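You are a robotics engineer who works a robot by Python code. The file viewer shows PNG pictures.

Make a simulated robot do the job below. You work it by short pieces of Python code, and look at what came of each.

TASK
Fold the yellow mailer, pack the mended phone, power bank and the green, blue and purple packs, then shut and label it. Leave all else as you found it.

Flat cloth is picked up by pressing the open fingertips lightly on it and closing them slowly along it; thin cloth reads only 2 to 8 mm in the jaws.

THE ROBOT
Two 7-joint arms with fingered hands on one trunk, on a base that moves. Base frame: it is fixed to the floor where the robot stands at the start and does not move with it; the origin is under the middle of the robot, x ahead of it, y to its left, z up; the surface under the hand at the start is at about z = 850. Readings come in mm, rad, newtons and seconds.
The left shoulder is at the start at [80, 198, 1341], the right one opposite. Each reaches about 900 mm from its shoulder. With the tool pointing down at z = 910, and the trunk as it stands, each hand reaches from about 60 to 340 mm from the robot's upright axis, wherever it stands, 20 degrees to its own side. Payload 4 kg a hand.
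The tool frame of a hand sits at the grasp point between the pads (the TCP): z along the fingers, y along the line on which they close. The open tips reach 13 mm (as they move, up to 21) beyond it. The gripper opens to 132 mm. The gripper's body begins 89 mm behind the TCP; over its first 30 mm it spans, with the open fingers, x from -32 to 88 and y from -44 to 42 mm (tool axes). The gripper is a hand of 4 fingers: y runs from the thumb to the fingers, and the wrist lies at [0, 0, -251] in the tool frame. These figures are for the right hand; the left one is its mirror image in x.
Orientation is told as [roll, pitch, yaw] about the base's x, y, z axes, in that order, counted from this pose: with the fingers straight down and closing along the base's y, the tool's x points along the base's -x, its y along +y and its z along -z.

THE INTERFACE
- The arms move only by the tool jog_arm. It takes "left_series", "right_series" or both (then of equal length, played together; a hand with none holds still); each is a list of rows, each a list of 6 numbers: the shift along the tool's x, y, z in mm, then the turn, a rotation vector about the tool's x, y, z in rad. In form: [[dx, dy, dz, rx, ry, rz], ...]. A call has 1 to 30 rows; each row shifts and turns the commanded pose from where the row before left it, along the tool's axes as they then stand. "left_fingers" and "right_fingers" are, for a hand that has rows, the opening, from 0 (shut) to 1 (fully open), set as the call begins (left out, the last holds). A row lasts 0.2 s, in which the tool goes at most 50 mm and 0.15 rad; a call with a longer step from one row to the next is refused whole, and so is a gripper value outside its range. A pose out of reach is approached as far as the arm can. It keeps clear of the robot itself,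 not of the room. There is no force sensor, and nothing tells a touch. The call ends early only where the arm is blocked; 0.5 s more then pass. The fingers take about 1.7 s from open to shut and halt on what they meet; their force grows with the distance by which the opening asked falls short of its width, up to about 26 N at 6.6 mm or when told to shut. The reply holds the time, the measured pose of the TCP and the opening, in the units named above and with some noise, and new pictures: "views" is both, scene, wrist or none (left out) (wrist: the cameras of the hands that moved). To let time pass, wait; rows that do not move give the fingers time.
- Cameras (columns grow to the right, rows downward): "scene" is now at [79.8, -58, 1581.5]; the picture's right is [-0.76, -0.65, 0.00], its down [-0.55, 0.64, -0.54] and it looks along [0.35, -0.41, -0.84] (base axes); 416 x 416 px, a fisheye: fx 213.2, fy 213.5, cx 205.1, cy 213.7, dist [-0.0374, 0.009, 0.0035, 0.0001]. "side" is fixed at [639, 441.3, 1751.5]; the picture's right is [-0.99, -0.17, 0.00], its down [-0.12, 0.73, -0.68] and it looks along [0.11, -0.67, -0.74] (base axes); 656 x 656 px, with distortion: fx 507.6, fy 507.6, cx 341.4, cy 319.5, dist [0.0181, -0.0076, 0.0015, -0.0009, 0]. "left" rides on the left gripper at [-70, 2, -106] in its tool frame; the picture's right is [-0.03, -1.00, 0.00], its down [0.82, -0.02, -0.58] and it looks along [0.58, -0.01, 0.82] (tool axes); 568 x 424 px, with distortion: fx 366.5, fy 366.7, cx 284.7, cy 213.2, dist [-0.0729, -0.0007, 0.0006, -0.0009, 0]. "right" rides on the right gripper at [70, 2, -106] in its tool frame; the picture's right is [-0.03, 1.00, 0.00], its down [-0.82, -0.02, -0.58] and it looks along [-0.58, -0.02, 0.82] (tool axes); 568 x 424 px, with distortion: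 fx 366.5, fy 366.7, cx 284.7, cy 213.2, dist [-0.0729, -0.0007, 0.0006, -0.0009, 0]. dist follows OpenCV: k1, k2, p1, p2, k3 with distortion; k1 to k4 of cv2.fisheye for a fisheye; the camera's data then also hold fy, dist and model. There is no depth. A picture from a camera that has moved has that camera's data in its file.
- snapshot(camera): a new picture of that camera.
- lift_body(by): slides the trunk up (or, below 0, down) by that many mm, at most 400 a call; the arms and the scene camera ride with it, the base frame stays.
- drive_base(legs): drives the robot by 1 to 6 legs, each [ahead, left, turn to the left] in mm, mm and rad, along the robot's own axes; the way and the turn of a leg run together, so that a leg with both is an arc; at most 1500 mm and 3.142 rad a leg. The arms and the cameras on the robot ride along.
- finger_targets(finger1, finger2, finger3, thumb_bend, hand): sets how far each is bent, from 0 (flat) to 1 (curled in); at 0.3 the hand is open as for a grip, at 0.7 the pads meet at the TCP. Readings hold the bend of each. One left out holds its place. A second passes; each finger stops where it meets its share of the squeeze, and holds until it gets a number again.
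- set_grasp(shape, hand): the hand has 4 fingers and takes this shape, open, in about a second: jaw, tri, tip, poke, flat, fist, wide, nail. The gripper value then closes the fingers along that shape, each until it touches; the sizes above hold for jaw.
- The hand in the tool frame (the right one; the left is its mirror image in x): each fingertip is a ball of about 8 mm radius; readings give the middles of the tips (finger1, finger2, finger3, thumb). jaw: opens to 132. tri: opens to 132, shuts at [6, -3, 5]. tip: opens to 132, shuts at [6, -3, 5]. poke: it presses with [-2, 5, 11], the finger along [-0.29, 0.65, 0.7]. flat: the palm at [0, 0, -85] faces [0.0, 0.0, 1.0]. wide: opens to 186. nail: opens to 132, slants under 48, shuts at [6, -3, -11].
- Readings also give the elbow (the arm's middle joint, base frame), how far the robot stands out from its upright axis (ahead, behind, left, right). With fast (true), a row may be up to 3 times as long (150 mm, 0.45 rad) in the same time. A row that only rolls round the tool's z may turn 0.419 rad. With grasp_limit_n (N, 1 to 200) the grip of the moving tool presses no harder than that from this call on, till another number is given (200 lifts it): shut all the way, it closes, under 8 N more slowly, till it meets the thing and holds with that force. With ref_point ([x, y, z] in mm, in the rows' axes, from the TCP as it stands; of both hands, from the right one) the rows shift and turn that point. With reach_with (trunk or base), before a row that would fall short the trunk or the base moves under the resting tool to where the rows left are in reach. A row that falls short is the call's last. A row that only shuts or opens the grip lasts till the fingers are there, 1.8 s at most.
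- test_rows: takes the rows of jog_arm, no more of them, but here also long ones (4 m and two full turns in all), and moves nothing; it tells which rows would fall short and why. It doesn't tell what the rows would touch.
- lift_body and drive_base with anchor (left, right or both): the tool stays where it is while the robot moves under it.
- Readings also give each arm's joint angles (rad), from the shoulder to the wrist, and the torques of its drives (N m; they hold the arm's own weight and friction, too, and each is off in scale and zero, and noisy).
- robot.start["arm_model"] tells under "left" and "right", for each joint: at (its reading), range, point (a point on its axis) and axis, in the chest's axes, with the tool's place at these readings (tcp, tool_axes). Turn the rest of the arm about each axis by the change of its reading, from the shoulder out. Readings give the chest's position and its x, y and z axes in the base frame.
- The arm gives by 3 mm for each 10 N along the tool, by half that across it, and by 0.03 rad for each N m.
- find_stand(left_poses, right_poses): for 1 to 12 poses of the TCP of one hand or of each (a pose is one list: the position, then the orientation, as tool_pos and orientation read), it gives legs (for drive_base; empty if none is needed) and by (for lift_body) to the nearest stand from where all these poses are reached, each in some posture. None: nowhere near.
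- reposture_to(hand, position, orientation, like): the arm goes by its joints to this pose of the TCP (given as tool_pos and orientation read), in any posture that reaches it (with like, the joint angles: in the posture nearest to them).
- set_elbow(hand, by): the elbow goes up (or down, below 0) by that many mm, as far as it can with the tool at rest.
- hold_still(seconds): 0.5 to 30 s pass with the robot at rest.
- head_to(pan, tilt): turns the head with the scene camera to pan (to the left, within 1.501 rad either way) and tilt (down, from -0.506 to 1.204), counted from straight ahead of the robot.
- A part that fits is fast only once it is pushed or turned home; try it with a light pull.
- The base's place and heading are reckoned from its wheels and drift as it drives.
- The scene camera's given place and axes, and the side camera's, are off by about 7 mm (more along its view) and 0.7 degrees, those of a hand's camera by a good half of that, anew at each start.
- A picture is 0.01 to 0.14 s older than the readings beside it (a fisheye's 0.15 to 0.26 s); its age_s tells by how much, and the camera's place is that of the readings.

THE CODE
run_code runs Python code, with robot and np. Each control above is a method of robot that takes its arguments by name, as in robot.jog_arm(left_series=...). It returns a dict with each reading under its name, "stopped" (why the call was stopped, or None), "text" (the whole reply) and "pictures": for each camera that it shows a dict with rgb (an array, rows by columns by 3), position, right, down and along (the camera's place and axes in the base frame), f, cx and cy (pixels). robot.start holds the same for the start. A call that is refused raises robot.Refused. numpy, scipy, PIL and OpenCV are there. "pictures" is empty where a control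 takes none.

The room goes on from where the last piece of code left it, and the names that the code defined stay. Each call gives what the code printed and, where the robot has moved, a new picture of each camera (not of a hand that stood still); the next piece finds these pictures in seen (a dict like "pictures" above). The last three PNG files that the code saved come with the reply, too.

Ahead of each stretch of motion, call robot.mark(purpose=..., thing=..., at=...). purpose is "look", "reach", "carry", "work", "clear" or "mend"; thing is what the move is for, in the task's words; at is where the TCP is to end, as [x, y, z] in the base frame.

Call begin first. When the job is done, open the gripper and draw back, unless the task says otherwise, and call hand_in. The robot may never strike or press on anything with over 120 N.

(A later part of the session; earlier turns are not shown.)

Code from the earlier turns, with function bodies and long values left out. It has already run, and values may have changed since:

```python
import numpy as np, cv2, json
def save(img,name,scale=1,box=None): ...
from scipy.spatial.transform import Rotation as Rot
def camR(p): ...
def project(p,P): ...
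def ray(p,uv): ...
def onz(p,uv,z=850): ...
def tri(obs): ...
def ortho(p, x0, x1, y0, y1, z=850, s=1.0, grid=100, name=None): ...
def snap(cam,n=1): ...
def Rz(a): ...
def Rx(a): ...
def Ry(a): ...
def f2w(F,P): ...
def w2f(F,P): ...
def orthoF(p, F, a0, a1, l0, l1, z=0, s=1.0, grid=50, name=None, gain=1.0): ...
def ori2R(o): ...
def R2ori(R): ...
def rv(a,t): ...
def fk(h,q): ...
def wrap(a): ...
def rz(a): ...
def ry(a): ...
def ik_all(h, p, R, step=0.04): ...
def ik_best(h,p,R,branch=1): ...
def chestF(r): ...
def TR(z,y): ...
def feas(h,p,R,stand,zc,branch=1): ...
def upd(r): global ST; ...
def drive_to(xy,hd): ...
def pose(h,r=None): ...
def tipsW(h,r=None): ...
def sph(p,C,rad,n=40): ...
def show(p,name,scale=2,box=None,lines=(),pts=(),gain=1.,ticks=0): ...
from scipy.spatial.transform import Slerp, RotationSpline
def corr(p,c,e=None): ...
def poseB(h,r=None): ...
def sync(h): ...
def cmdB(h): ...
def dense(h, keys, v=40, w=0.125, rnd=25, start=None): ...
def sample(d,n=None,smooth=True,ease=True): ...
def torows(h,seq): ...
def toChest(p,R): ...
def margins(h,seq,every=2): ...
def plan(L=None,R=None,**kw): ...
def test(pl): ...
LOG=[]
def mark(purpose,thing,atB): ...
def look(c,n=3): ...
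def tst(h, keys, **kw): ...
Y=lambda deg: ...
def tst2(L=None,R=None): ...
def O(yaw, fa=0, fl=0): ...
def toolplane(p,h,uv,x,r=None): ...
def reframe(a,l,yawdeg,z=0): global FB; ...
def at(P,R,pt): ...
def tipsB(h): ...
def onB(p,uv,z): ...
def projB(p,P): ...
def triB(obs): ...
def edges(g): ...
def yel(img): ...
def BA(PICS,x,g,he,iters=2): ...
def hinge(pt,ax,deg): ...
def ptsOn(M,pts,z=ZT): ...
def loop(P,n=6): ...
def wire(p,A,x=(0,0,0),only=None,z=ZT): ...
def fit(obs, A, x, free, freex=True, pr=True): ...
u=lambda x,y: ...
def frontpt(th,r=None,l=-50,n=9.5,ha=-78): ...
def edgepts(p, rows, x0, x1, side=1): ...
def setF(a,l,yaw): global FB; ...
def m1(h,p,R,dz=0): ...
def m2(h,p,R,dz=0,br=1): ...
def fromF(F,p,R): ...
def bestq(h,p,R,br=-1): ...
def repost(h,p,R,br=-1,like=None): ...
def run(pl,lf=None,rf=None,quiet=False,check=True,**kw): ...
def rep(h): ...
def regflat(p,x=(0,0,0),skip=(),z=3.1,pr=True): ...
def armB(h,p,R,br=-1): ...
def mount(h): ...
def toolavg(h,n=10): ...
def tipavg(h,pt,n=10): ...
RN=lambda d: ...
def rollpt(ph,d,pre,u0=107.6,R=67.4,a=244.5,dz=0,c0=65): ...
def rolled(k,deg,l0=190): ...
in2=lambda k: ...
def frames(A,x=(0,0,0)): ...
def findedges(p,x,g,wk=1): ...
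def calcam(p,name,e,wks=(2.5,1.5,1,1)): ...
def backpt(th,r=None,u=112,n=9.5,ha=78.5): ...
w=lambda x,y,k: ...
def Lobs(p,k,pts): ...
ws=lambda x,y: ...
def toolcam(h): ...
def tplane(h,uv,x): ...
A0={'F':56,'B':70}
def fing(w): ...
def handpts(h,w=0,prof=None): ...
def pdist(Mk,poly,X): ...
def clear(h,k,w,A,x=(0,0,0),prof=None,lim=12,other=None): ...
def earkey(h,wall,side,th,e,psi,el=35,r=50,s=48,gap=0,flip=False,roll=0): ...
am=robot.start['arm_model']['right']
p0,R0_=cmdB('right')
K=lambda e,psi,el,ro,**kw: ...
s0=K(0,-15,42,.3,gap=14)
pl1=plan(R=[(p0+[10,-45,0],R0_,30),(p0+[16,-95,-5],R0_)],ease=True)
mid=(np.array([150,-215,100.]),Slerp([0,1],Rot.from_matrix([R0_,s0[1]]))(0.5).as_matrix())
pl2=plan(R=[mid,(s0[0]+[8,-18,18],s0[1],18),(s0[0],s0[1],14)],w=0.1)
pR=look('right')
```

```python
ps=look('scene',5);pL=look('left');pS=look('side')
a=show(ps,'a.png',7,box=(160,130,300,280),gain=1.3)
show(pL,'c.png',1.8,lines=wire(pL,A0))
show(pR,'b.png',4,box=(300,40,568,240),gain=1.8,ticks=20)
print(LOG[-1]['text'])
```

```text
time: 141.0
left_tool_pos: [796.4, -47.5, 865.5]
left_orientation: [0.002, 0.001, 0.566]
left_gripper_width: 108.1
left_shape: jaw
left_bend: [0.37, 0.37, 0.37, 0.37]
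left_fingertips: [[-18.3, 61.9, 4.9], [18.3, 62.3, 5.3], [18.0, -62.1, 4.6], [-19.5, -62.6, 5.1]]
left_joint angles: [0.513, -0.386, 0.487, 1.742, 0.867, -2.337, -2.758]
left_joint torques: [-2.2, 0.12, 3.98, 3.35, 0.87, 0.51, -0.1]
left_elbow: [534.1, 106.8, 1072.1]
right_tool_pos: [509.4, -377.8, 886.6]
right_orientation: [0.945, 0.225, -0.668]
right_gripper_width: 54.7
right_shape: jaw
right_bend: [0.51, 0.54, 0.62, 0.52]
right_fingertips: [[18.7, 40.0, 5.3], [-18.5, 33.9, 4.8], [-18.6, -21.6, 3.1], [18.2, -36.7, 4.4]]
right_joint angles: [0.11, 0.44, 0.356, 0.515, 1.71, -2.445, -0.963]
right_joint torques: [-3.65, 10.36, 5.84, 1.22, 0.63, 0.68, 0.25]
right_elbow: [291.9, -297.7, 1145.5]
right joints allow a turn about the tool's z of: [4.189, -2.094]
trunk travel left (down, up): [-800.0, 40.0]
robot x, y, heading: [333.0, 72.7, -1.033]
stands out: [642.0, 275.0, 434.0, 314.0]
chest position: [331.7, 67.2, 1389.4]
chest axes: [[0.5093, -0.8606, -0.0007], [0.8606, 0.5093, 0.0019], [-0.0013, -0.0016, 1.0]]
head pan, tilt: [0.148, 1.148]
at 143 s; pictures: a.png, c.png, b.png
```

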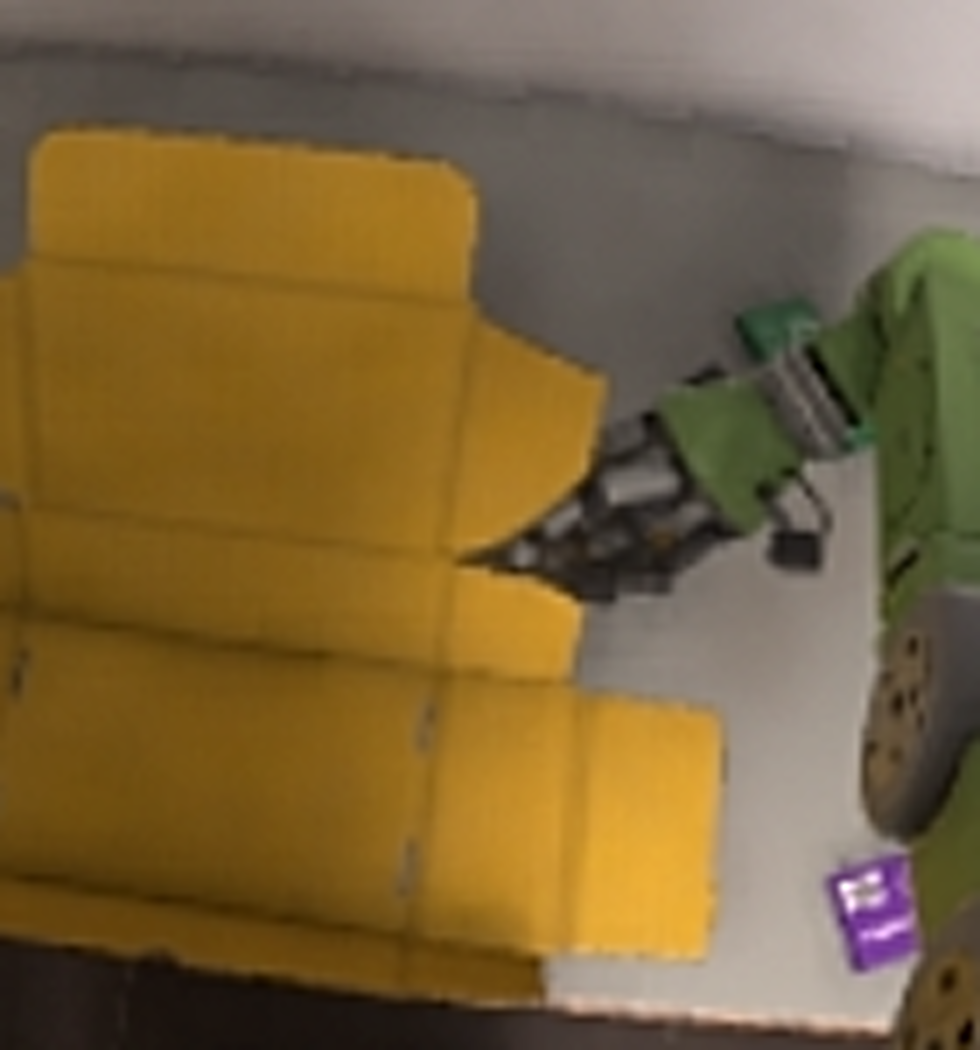

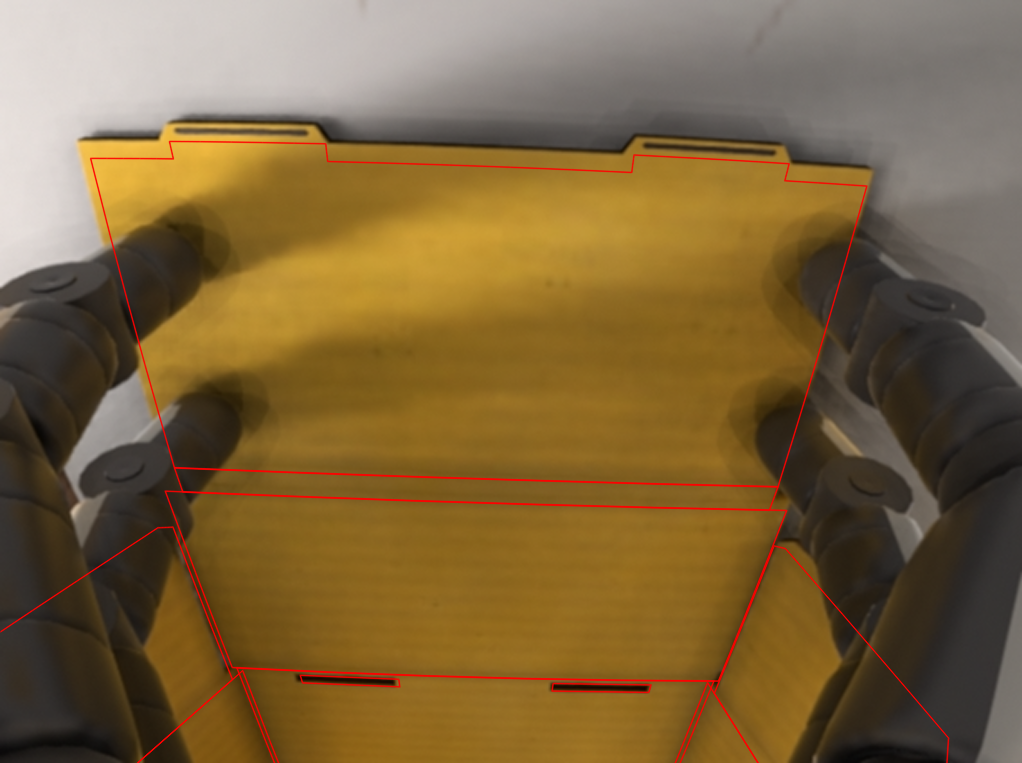

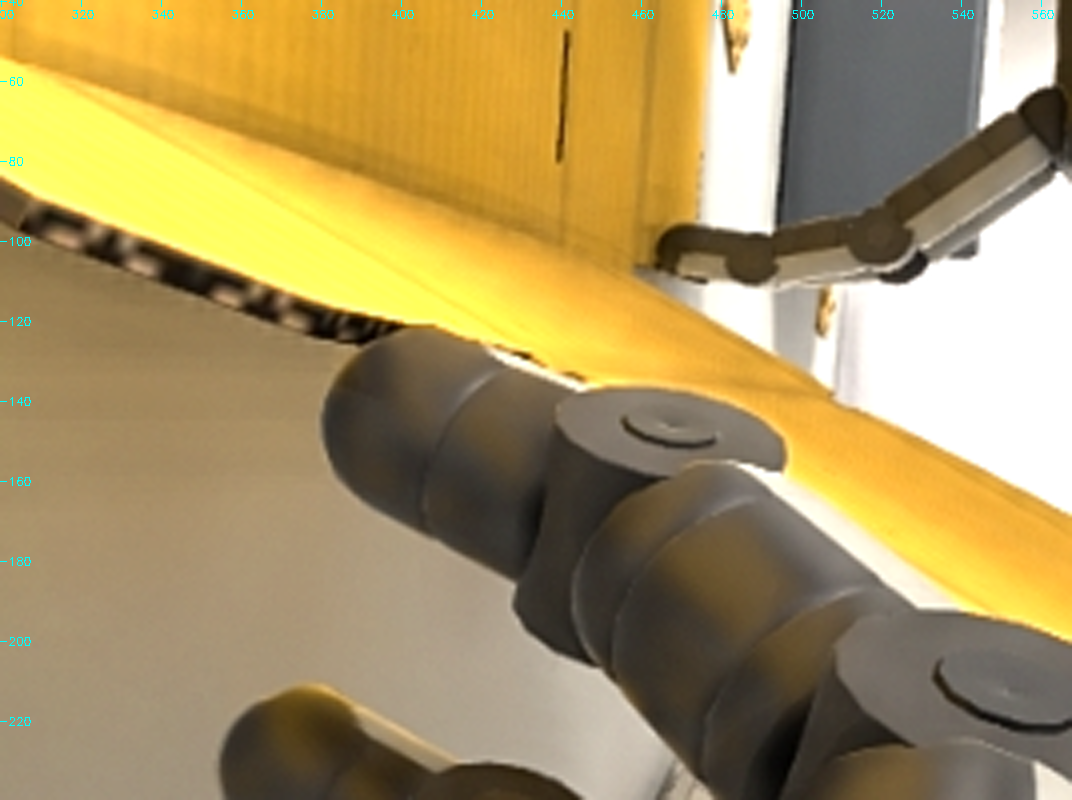

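```python
p,Rq=cmdB('right')
out=p+np.array([10,-52,36])
mark('mend','yellow mailer: back right ear',out)
run(plan(R=[(p+[4,-9,9],Rq,10),(out,Rq,18)]),rf=0.46)
run({'right':[(out,Rq)]},rf=0)
pR=look('right');show(pR,'b.png',1.8,lines=wire(pR,A0));print(tipsB('right').round(1))
```

```text
right at [ 142.7 -221.1   68.6] err [-1.7 -1.9 -0.3] rot [-0.001  0.003 -0.001] w 60.2 q [ 0.21  0.43  0.52  0.39  1.83 -2.64 -0.85] chest 1389.3
right at [ 142.6 -221.1   68.5] err [-1.8 -1.8 -0.4] rot [-0.002  0.004 -0.001] w 0.0 q [ 0.21  0.43  0.52  0.39  1.83 -2.64 -0.85] chest 1389.3
[[ 123.9 -221.1   73.1]
 [ 156.3 -208.7   66.2]
 [ 157.5 -213.9   56.7]
 [ 124.9 -227.4   65.4]]
at 148 s; pictures: scene, right, side, b.png
```

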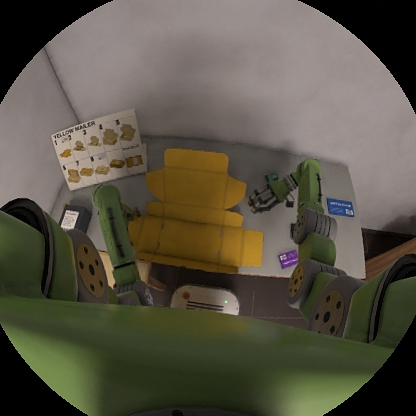

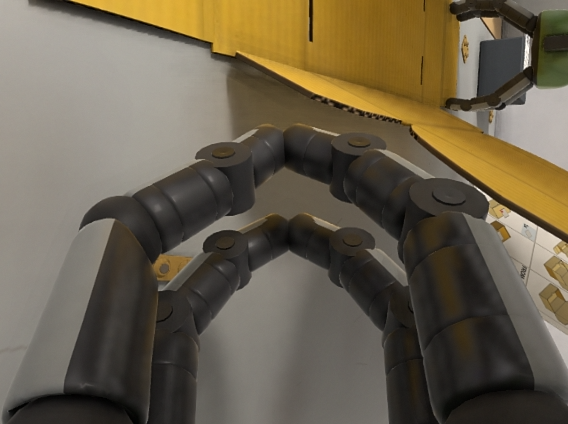

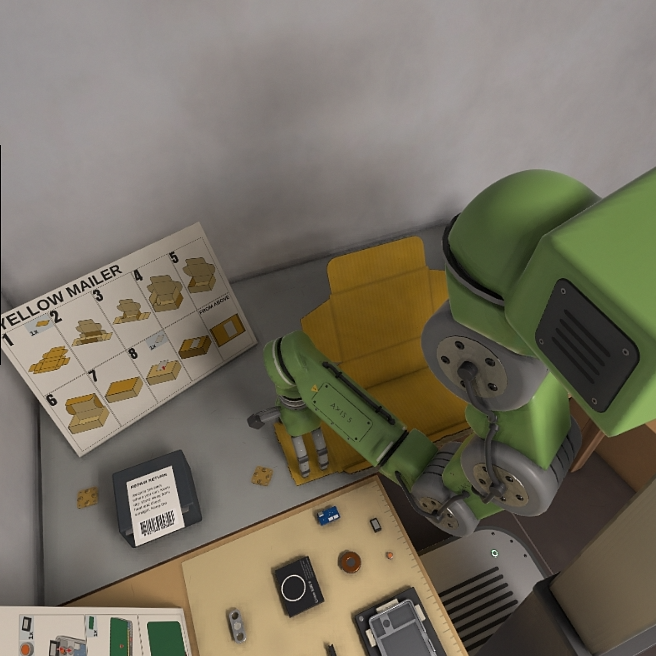

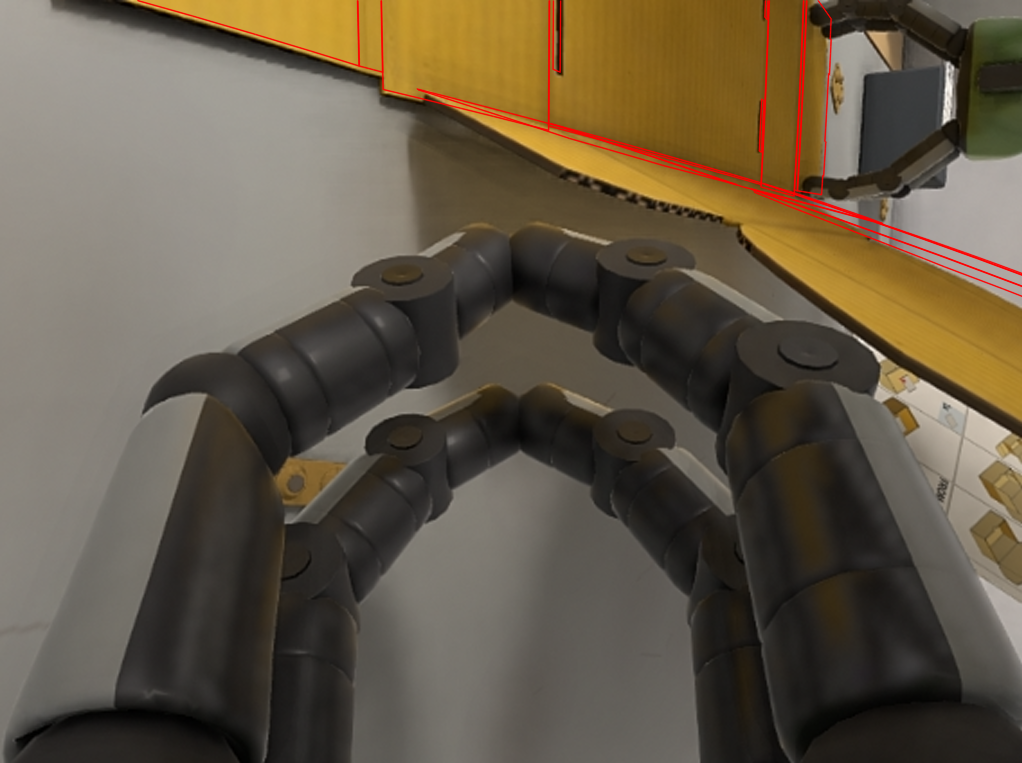

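```python
show(pR,'b.png',5,box=(200,20,450,150),gain=1.6,ticks=20)
for B in (58,):
    show(pR,'c.png',2,lines=wire(pR,{'F':56,'B':B}),gain=1.3)
```

```text
at 148 s; pictures: b.png, c.png
```

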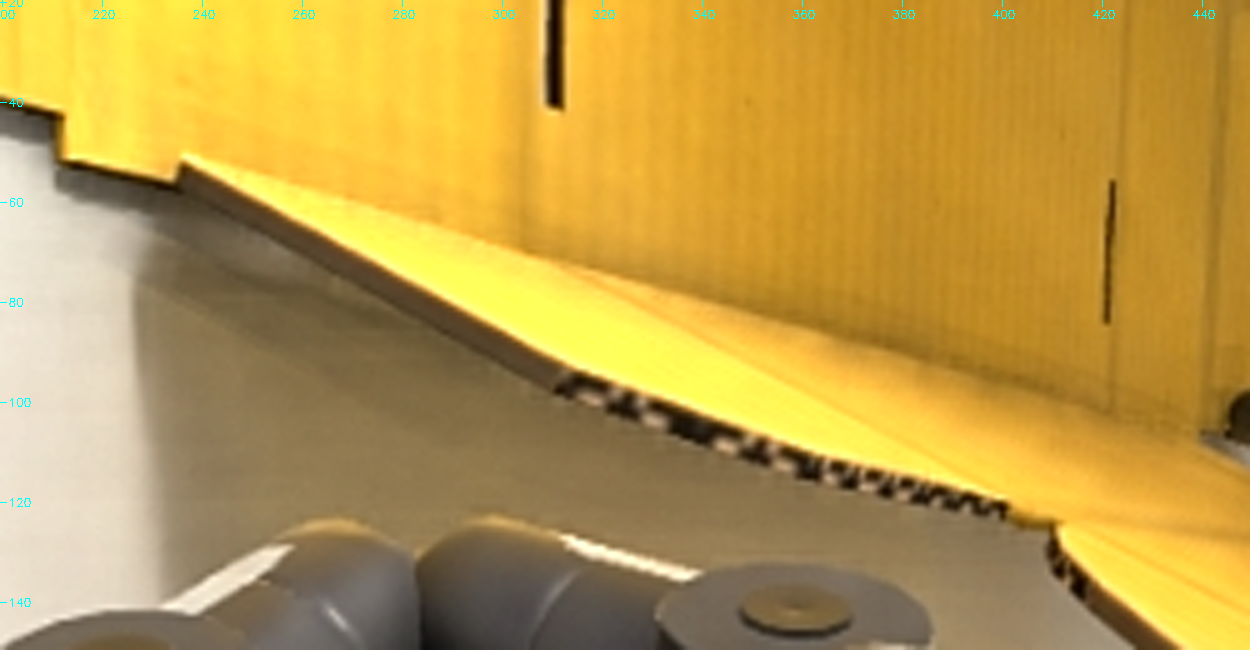

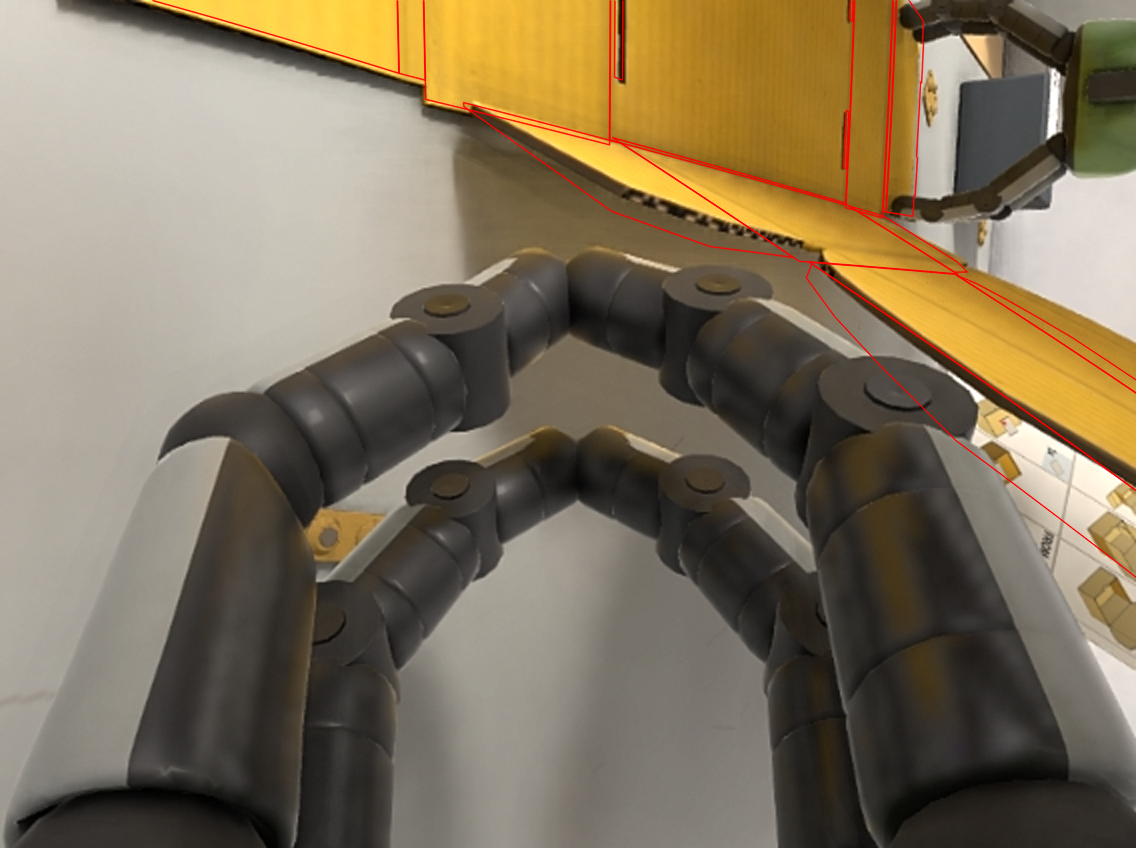

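```python
obs=[(pR,'eBR',(136.5,-189.7),(313,93.5)),(pR,'eBR',(151,-117),(401,120)),(pR,'AR',(78,-197),(212,51)),(pR,'base',(56.4,-114.7),(311,41.5)),(pR,'base',(56.4,114.7),(420.5,84)),(pR,'base',(24.7,114.7),(422,55.5)),(pR,'dR',(154,-109),(410,124))]
A1,x1=fit(obs,{'F':56,'B':60},np.zeros(3),['B','eBR'])
def earsweep(h,wall,side,tab,**kw):
    T_=np.array(tab,float);es=np.unique(np.r_[np.arange(T_[0,0],T_[-1,0],12),T_[-1,0]]);o=[]
    for e in es:
        th,psi,el,ro,gap,r,s=[np.interp(e,T_[:,0],T_[:,i]) for i in range(1,8)]
        o.append((e,th,earkey(h,wall,side,th,e,psi,el,roll=ro,gap=gap,r=r,s=s,**kw)))
    return o
tabB=[(0,60,-15,40,.3,0,54,50),(30,63,0,37,.2,0,52,49),(60,65,15,35,0,0,51,48),(90,66,32,34,0,0,50,48),(128,66,54,32,0,0,50,48)]
sw=earsweep('right','B',-1,tabB)
k0=earkey('right','B',-1,60,0,-15,40,roll=.3,gap=11,r=56,s=50)
print(k0[0].round(0),m2('right',*k0,0,-1),clear('right',k0,0,{'F':56,'B':60}))
for e,th,k in sw: print(e,k[0].round(0),m2('right',*k,0,-1),'|',clear('right',k,0,{'F':56,'B':th,'eBR':e}))
```

```text
x [0.8 0.2 0.1] {'B': 62.4, 'eBR': 1.6} res [-0.9 -0.4  0.5  0.9  0.9  0.5 -2.  -1.1  1.5  0.2  1.3  0.1  0.8 -0.1]
[ 140. -169.   29.] -- table:f3.2 -0.0, eBR:f1.0.75 9.1
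0.0 [ 129. -169.   33.] 0.29[j5 1.6 j6 -2.4 j7 -1.1 ph 1.0-1.1] | eBR:f1.0.75 -2.1, table:f3.2 3.8
12.0 [ 118. -171.   38.] 0.37[j5 1.8 j6 -2.5 j7 -0.8 ph 1.1-1.3] | eBR:f1.0.75 -1.4, table:f3.1 10.6
24.0 [ 107. -172.   43.] 0.44[j5 1.8 j6 -2.4 j7 -0.7 ph 1.2-1.5] | eBR:f1.0.75 -0.6
36.0 [  96. -171.   47.] 0.52[j5 1.7 j6 -2.3 j7 -0.7 ph 1.2-1.6] | eBR:f1.0 0.1
48.0 [  86. -168.   51.] 0.61[j5 1.7 j6 -2.3 j7 -0.6 ph 1.2-1.6] | eBR:f1.0 0.1, dR:f2.2 11.9
60.0 [  77. -162.   54.] 0.67[j5 1.7 j6 -2.2 j7 -0.5 ph 1.2-1.7] | eBR:f1.0 0.1
72.0 [  69. -156.   56.] 0.73[j5 1.6 j6 -2.1 j7 -0.3 ph 1.3-1.7] | eBR:f1.0 0.1
84.0 [  64. -148.   58.] 0.78[j5 1.5 j6 -2.0 j7 -0.2 ph 1.3-1.8] | eBR:f1.0 0.1
96.0 [  60. -139.   60.] 0.69[j5 1.4 j6 -1.9 j7 -0.2 ph 1.3-1.8] | eBR:f1.0 0.1
108.0 [  58. -130.   60.] 0.65[j5 1.2 j6 -1.7 j7 -0.1 ph 1.4-1.8] | eBR:f1.0 0.1
120.0 [  58. -121.   60.] 0.61[j5 1.0 j6 -1.5 j7 -0.0 ph 1.5-1.8] | eBR:f1.0 0.1
128.0 [  59. -115.   60.] 0.58[j5 0.8 j6 -1.4 j7 0.1 ph 1.5-1.8] | eBR:f1.0 0.1
at 148 s; pictures: none, as the robot has not moved
```

```python
A1={'F':56,'B':62.4}
tabB=[(0,62,-9,42,.3,0,55,50),(30,64,2,38,.2,0,52,49),(60,66,16,35,0,0,51,48),(90,67,32,34,0,0,50,48),(128,67,54,32,0,0,50,48)]
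sw=earsweep('right','B',-1,tabB)
k0=earkey('right','B',-1,62.4,0,-9,43,roll=.3,gap=10,r=57,s=52)
pl=plan(R=[(k0[0]+[3,-22,12],k0[1],22),(k0[0],k0[1],14)])
for k in pl['right']: print(k[0].round(0),m2('right',*k,0,-1),clear('right',k,0,A1))
print(tst2(R=[k0]+[k for _,_,k in sw]))
```

```text
[ 144. -214.   63.] 0.28[j5 1.8 j6 -2.5 j7 -0.9 ph 1.2-1.4] 
[ 142. -200.   50.] 0.33[j5 1.8 j6 -2.5 j7 -0.9 ph 1.1-1.4] eBR:f1.0 11.8
[ 140. -186.   40.] 0.38[j5 1.7 j6 -2.5 j7 -0.9 ph 1.1-1.3] eBR:f1.0 8.7
[ 138. -176.   35.] 0.42[j5 1.7 j6 -2.4 j7 -0.9 ph 1.1-1.3] eBR:f1.0.5 8.2, table:f3.1 9.1
[ 138. -173.   34.] 0.43[j5 1.7 j6 -2.4 j7 -0.9 ph 1.1-1.3] eBR:f1.0.75 7.9, table:f3.1 8.1
every row is in reach
at 148 s; pictures: scene, side
```

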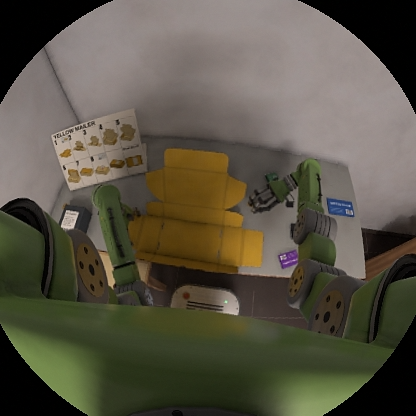

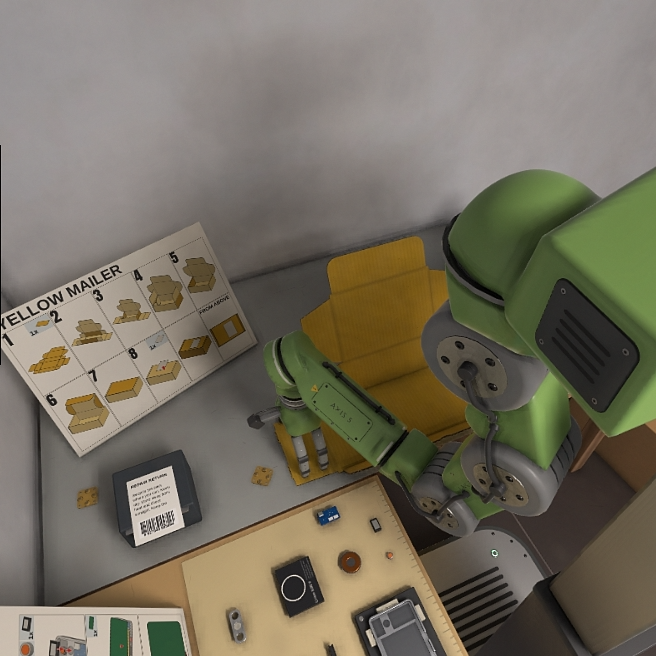

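```python
mark('work','yellow mailer: back right ear',sw[-1][2][0])
run(plan(R=[(k0[0]+[3,-22,12],k0[1],22),(k0[0],k0[1],14)]+[(k[0],k[1],14) for e,_,k in sw if e<=72]))
pR=look('right');show(pR,'b.png',1.8,lines=wire(pR,{'F':56,'B':66,'eBR':72}))
```

```text
right at [  69.  -156.8   55.8] err [ 0.7 -1.  -0.5] rot [0.001 0.003 0.001] w 0.0 q [ 0.17 -0.52  0.9   1.21  1.56 -2.05 -0.43] chest 1388.0
at 151 s; pictures: scene, right, side, b.png
```

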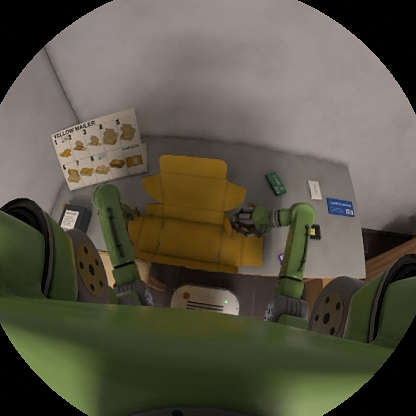

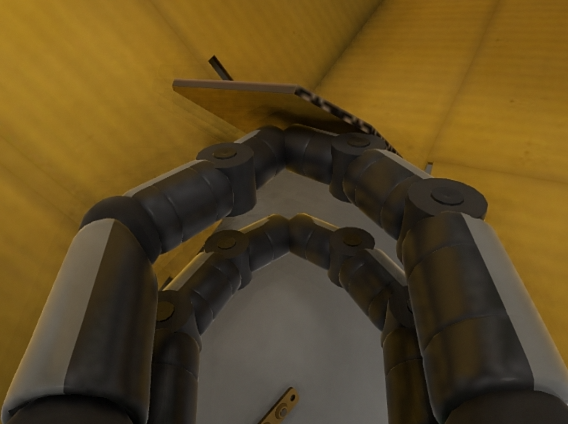

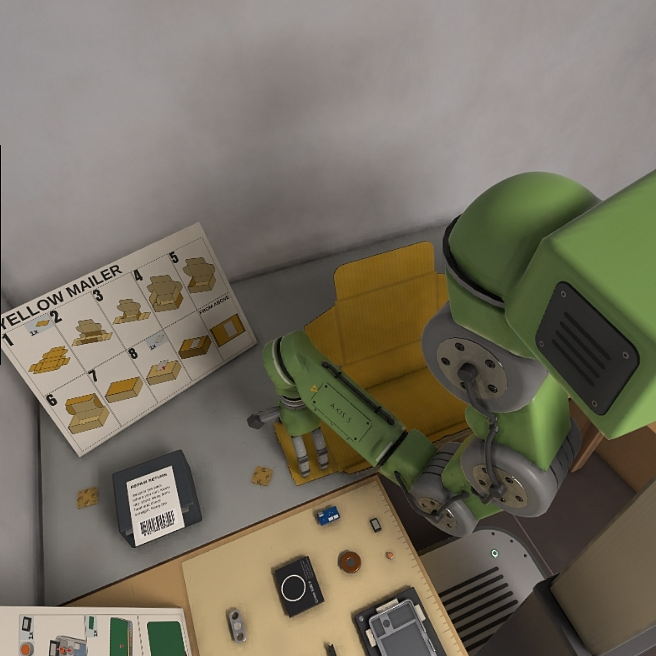

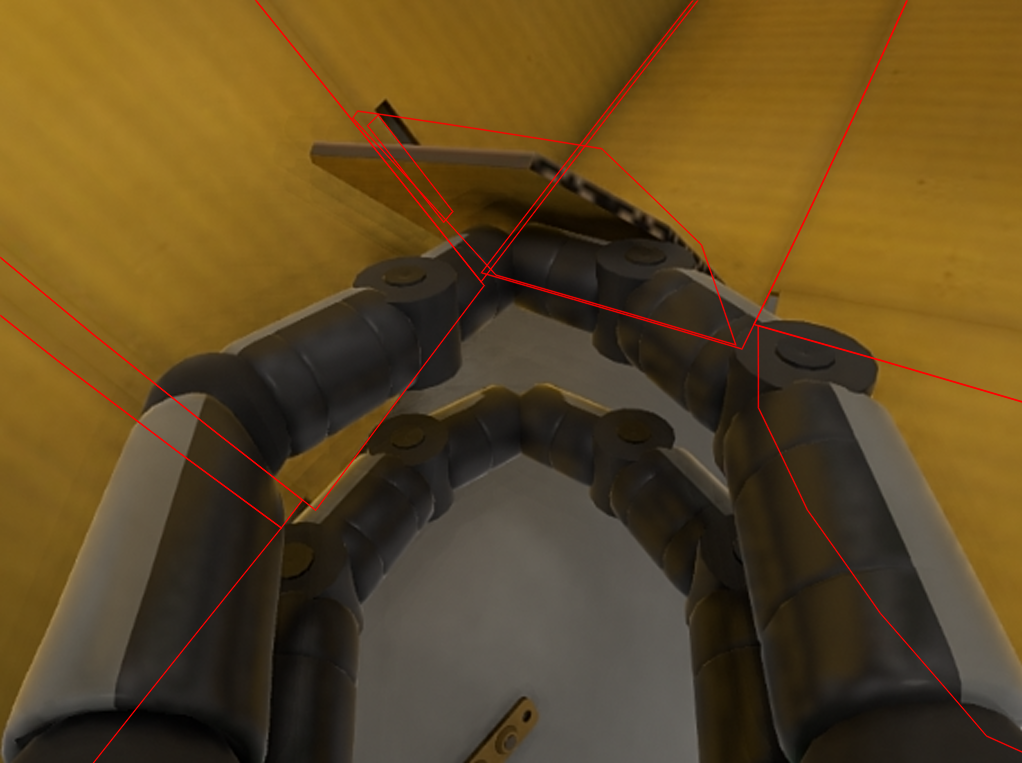

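```python
obs=[(pR,'eBR',(81.5,-189.2),(174,80)),(pR,'eBR',(136.5,-189.7),(297,86.5)),(pR,'base',(24.7,-114.7),(211,57.5)),(pR,'dR',(154,-109),(432,163)),(pR,'B',((153,-109),(153,109)),(500,5)),(pR,'base',((76.5,-109),(76.5,109)),(383,5))]
A2,x2=fit(obs,{'F':56,'B':72,'eBR':65},np.array([0.8,0.2,0.1]),['B','eBR'])
print(onB(pR,[(293,396),(270,418)],1))
show(pR,'b.png',1.8,lines=wire(pR,A2,x2),gain=1.5)
```

```text
x [ 1.   5.3 -0.6] {'B': 72.0, 'eBR': 62.2} res [ 0.2 -0.5  1.2  0.9  2.2  2.  -8.  -2.8  1.4 -1.4]
[[ 186.92243678 -207.75097362    1.        ]
 [ 178.43344659 -224.55287333    1.        ]]
at 151 s; pictures: b.png
```

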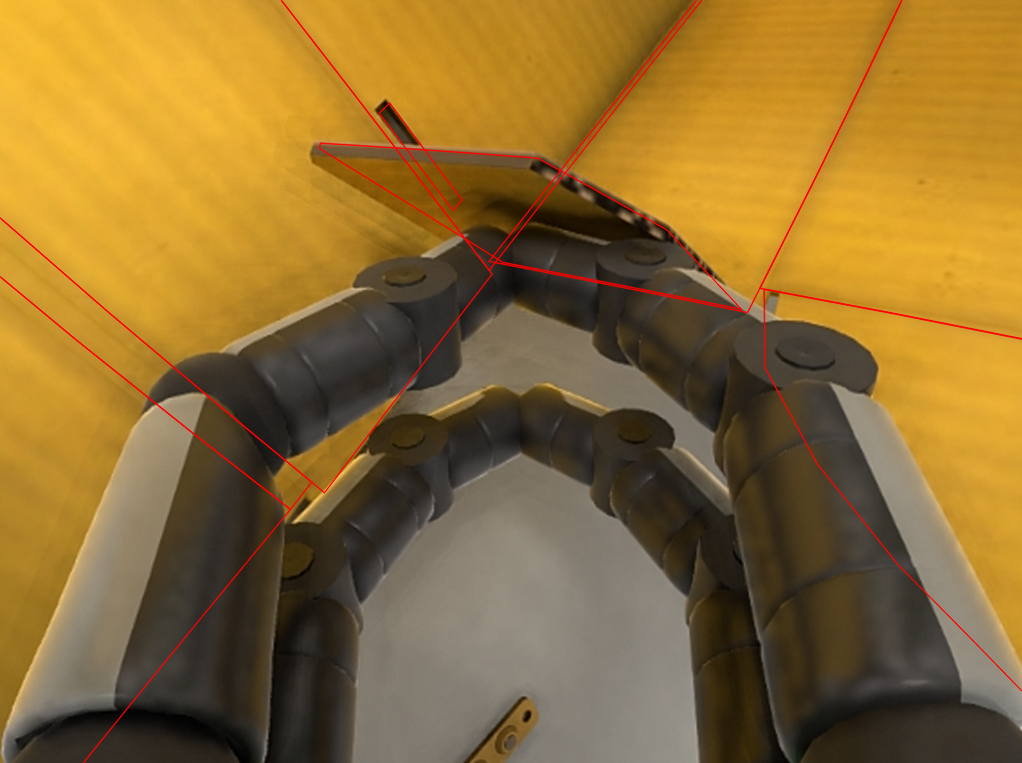

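```python
tabB2=[(84,68,28,34,0,0,50,48),(132,68,56,32,0,0,50,48)]
sw2=earsweep('right','B',-1,tabB2)
run(plan(R=[(k[0],k[1],14) for e,_,k in sw2]))
pR=look('right');show(pR,'b.png',1.8,lines=wire(pR,{'F':56,'B':68,'eBR':128},(0.8,1,0)),gain=1.5,ticks=50)
```

```text
right at [  55.8 -111.3   58.5] err [-1.6  0.4 -0.3] rot [ 0.006 -0.002 -0.   ] w 0.0 q [-0.3  -0.9   0.88  1.66  0.73 -1.2   0.03] chest 1388.0
at 153 s; pictures: scene, right, side, b.png
```

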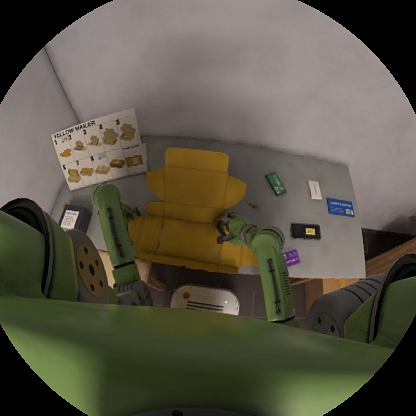

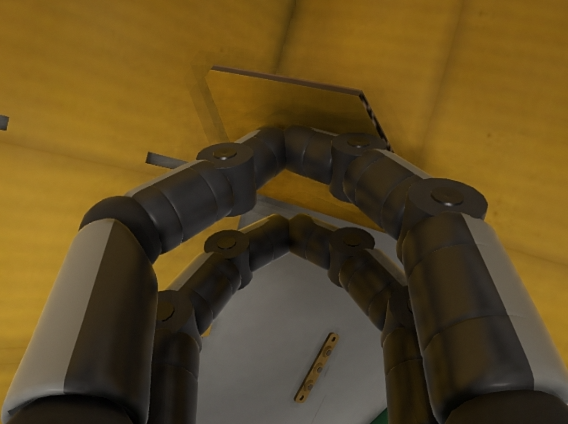

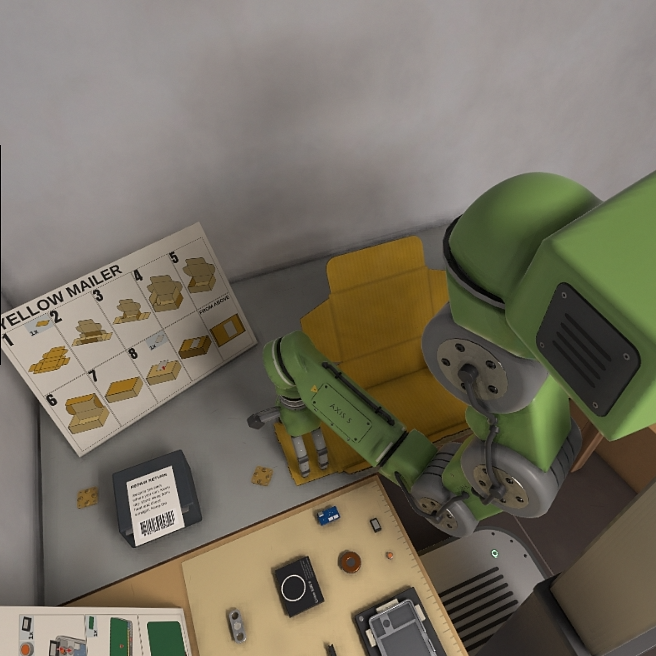

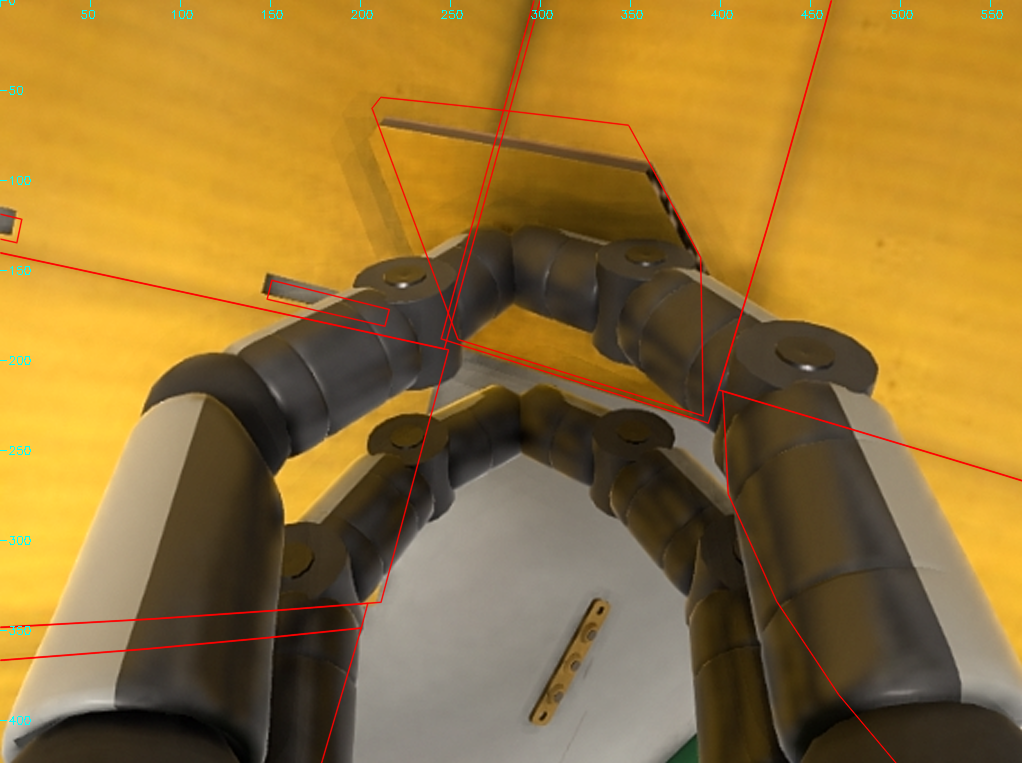

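```python
obs=[(pR,'eBR',(82.5,-189.7),(212,66)),(pR,'eBR',(136.5,-189.7),(362,90)),(pR,'base',(24.7,-114.7),(146,157)),(pR,'base',(-24.7,-114.7),(8,122.5)),(pR,'B',((153,-109),(153,109)),(463,5)),(pR,'B',((153,-109),(153,109)),(428,140)),(pR,'base',((76.5,-109),(76.5,109)),(295,5))]
A2,x2=fit(obs,{'F':56,'B':62,'eBR':115},np.array([0.8,0.2,0.1]),['B','eBR'])
show(pR,'b.png',1.8,lines=wire(pR,A2,x2),gain=1.5)
```

```text
x [ 1.   2.1 -0.6] {'B': 62.2, 'eBR': 122.4} res [-2.  -2.1  1.4  1.   1.5  0.8 -0.1  0.5  0.2  3.9 -2.6]
at 153 s; pictures: b.png
```

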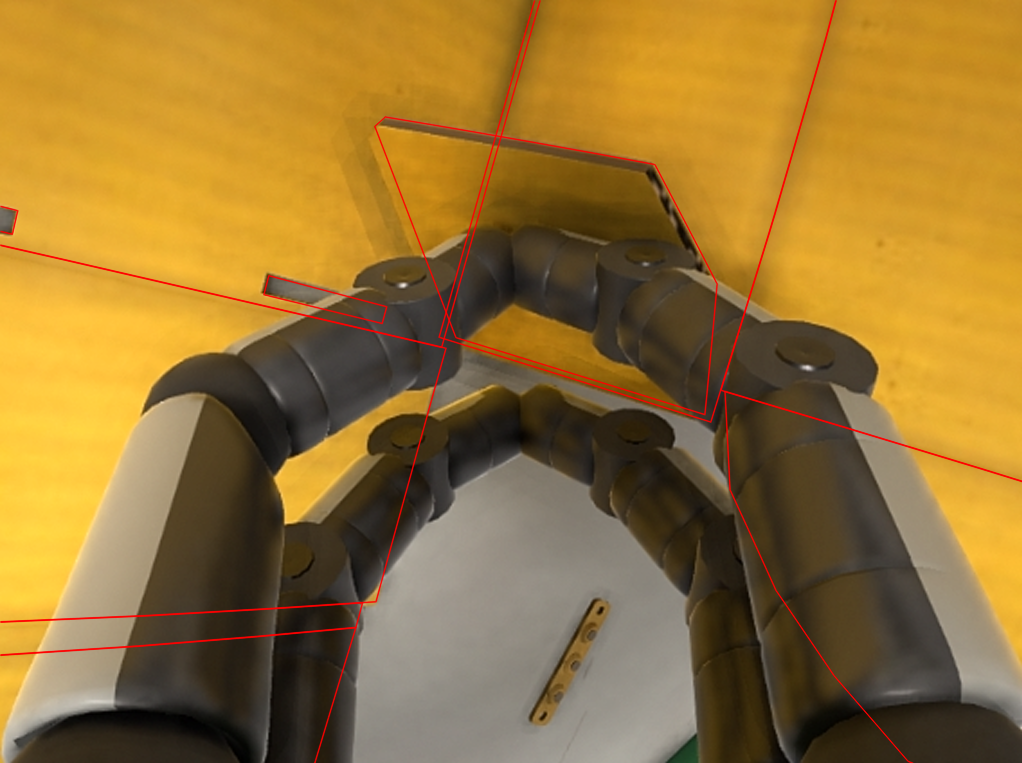

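```python
upd(robot.hold_still(seconds=6))
rel=[earkey('right','B',-1,66,e,psi,el,gap=g,r=51,s=48) for e,psi,el,g in ((112,44,33,0),(92,33,35,1),(72,24,37,5),(58,17,40,14))]
mark('clear','yellow mailer: back right ear',rel[-1][0])
run(plan(R=[(k[0],k[1],22) for k in rel]))
pR=look('right');show(pR,'b.png',1.8,lines=wire(pR,{'F':56,'B':62,'eBR':62},(0.8,1,0)),gain=1.5,ticks=50)
```

```text
right at [  82.9 -177.1   51.2] err [-0.7 -0.8  0.1] rot [ 0.     0.001 -0.001] w 0.0 q [ 0.19 -0.37  0.92  1.02  1.59 -2.22 -0.41] chest 1388.0
at 162 s; pictures: scene, right, side, b.png
```

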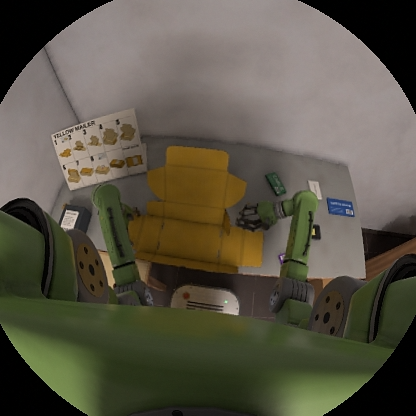

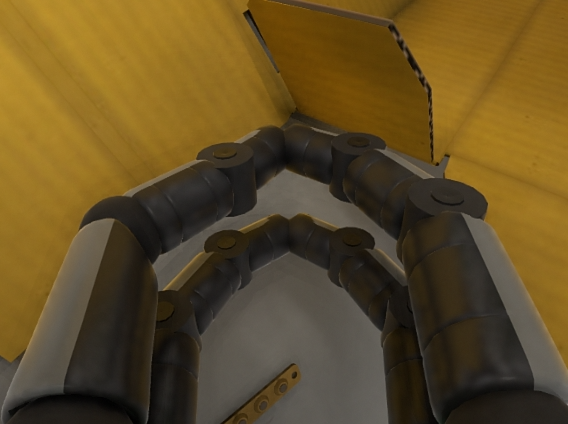

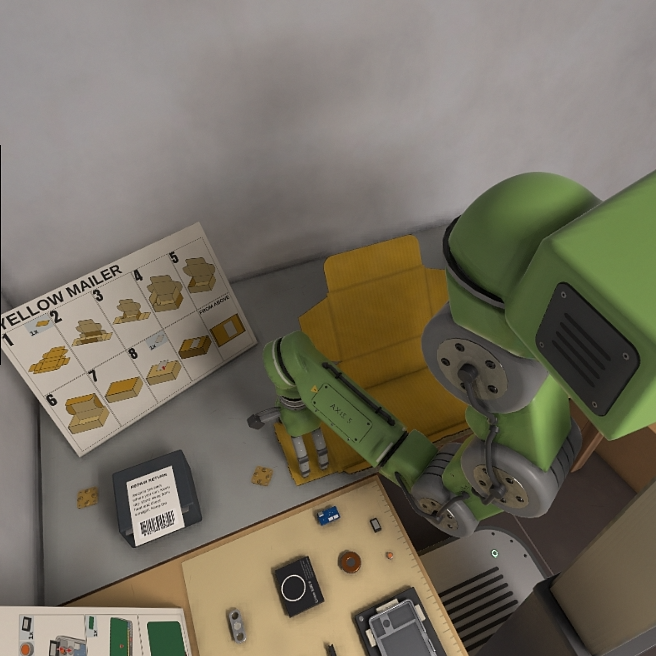

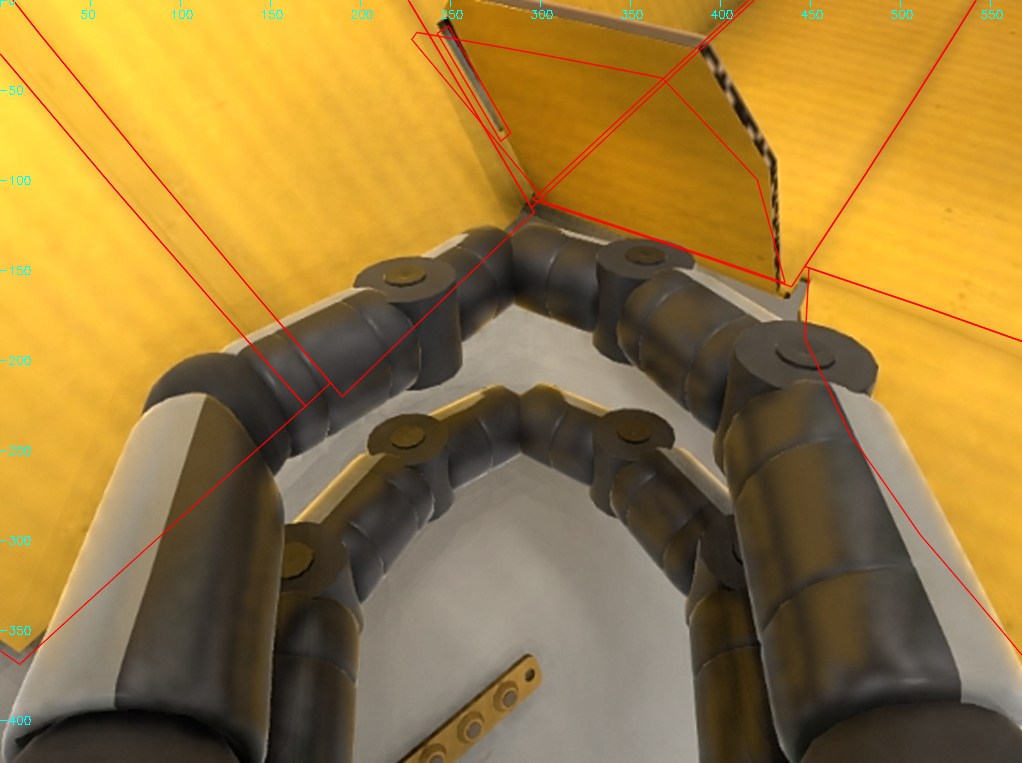

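```python
obs=[(pR,'eBR',(136.5,-189.7),(392,20)),(pR,'eBR',(149,-165),(431,88)),(pR,'eBR',(151,-117),(435,162)),(pR,'base',(24.7,-114.7),(247,11)),(pR,'IR',(70.6,-279.4),(12,362)),(pR,'B',((153,-109),(153,109)),(543,3)),(pR,'dR',(154,-109),(447,155)),(pR,'base',((76.5,-109),(76.5,109)),(412,3))]
A2,x2=fit(obs,{'F':56,'B':62,'eBR':75},np.array([0.8,0.2,0.1]),['B','eBR'])
show(pR,'b.png',1.8,lines=wire(pR,A2,x2),gain=1.5)
```

```text
x [ 0.7  2.5 -0.3] {'B': 59.7, 'eBR': 69.7} res [ 0.8  1.   2.7  0.7 -0.1 -2.5 -0.2  2.3 -2.6  1.3  1.   1.  -3.7 -1.7]
at 162 s; pictures: b.png
```

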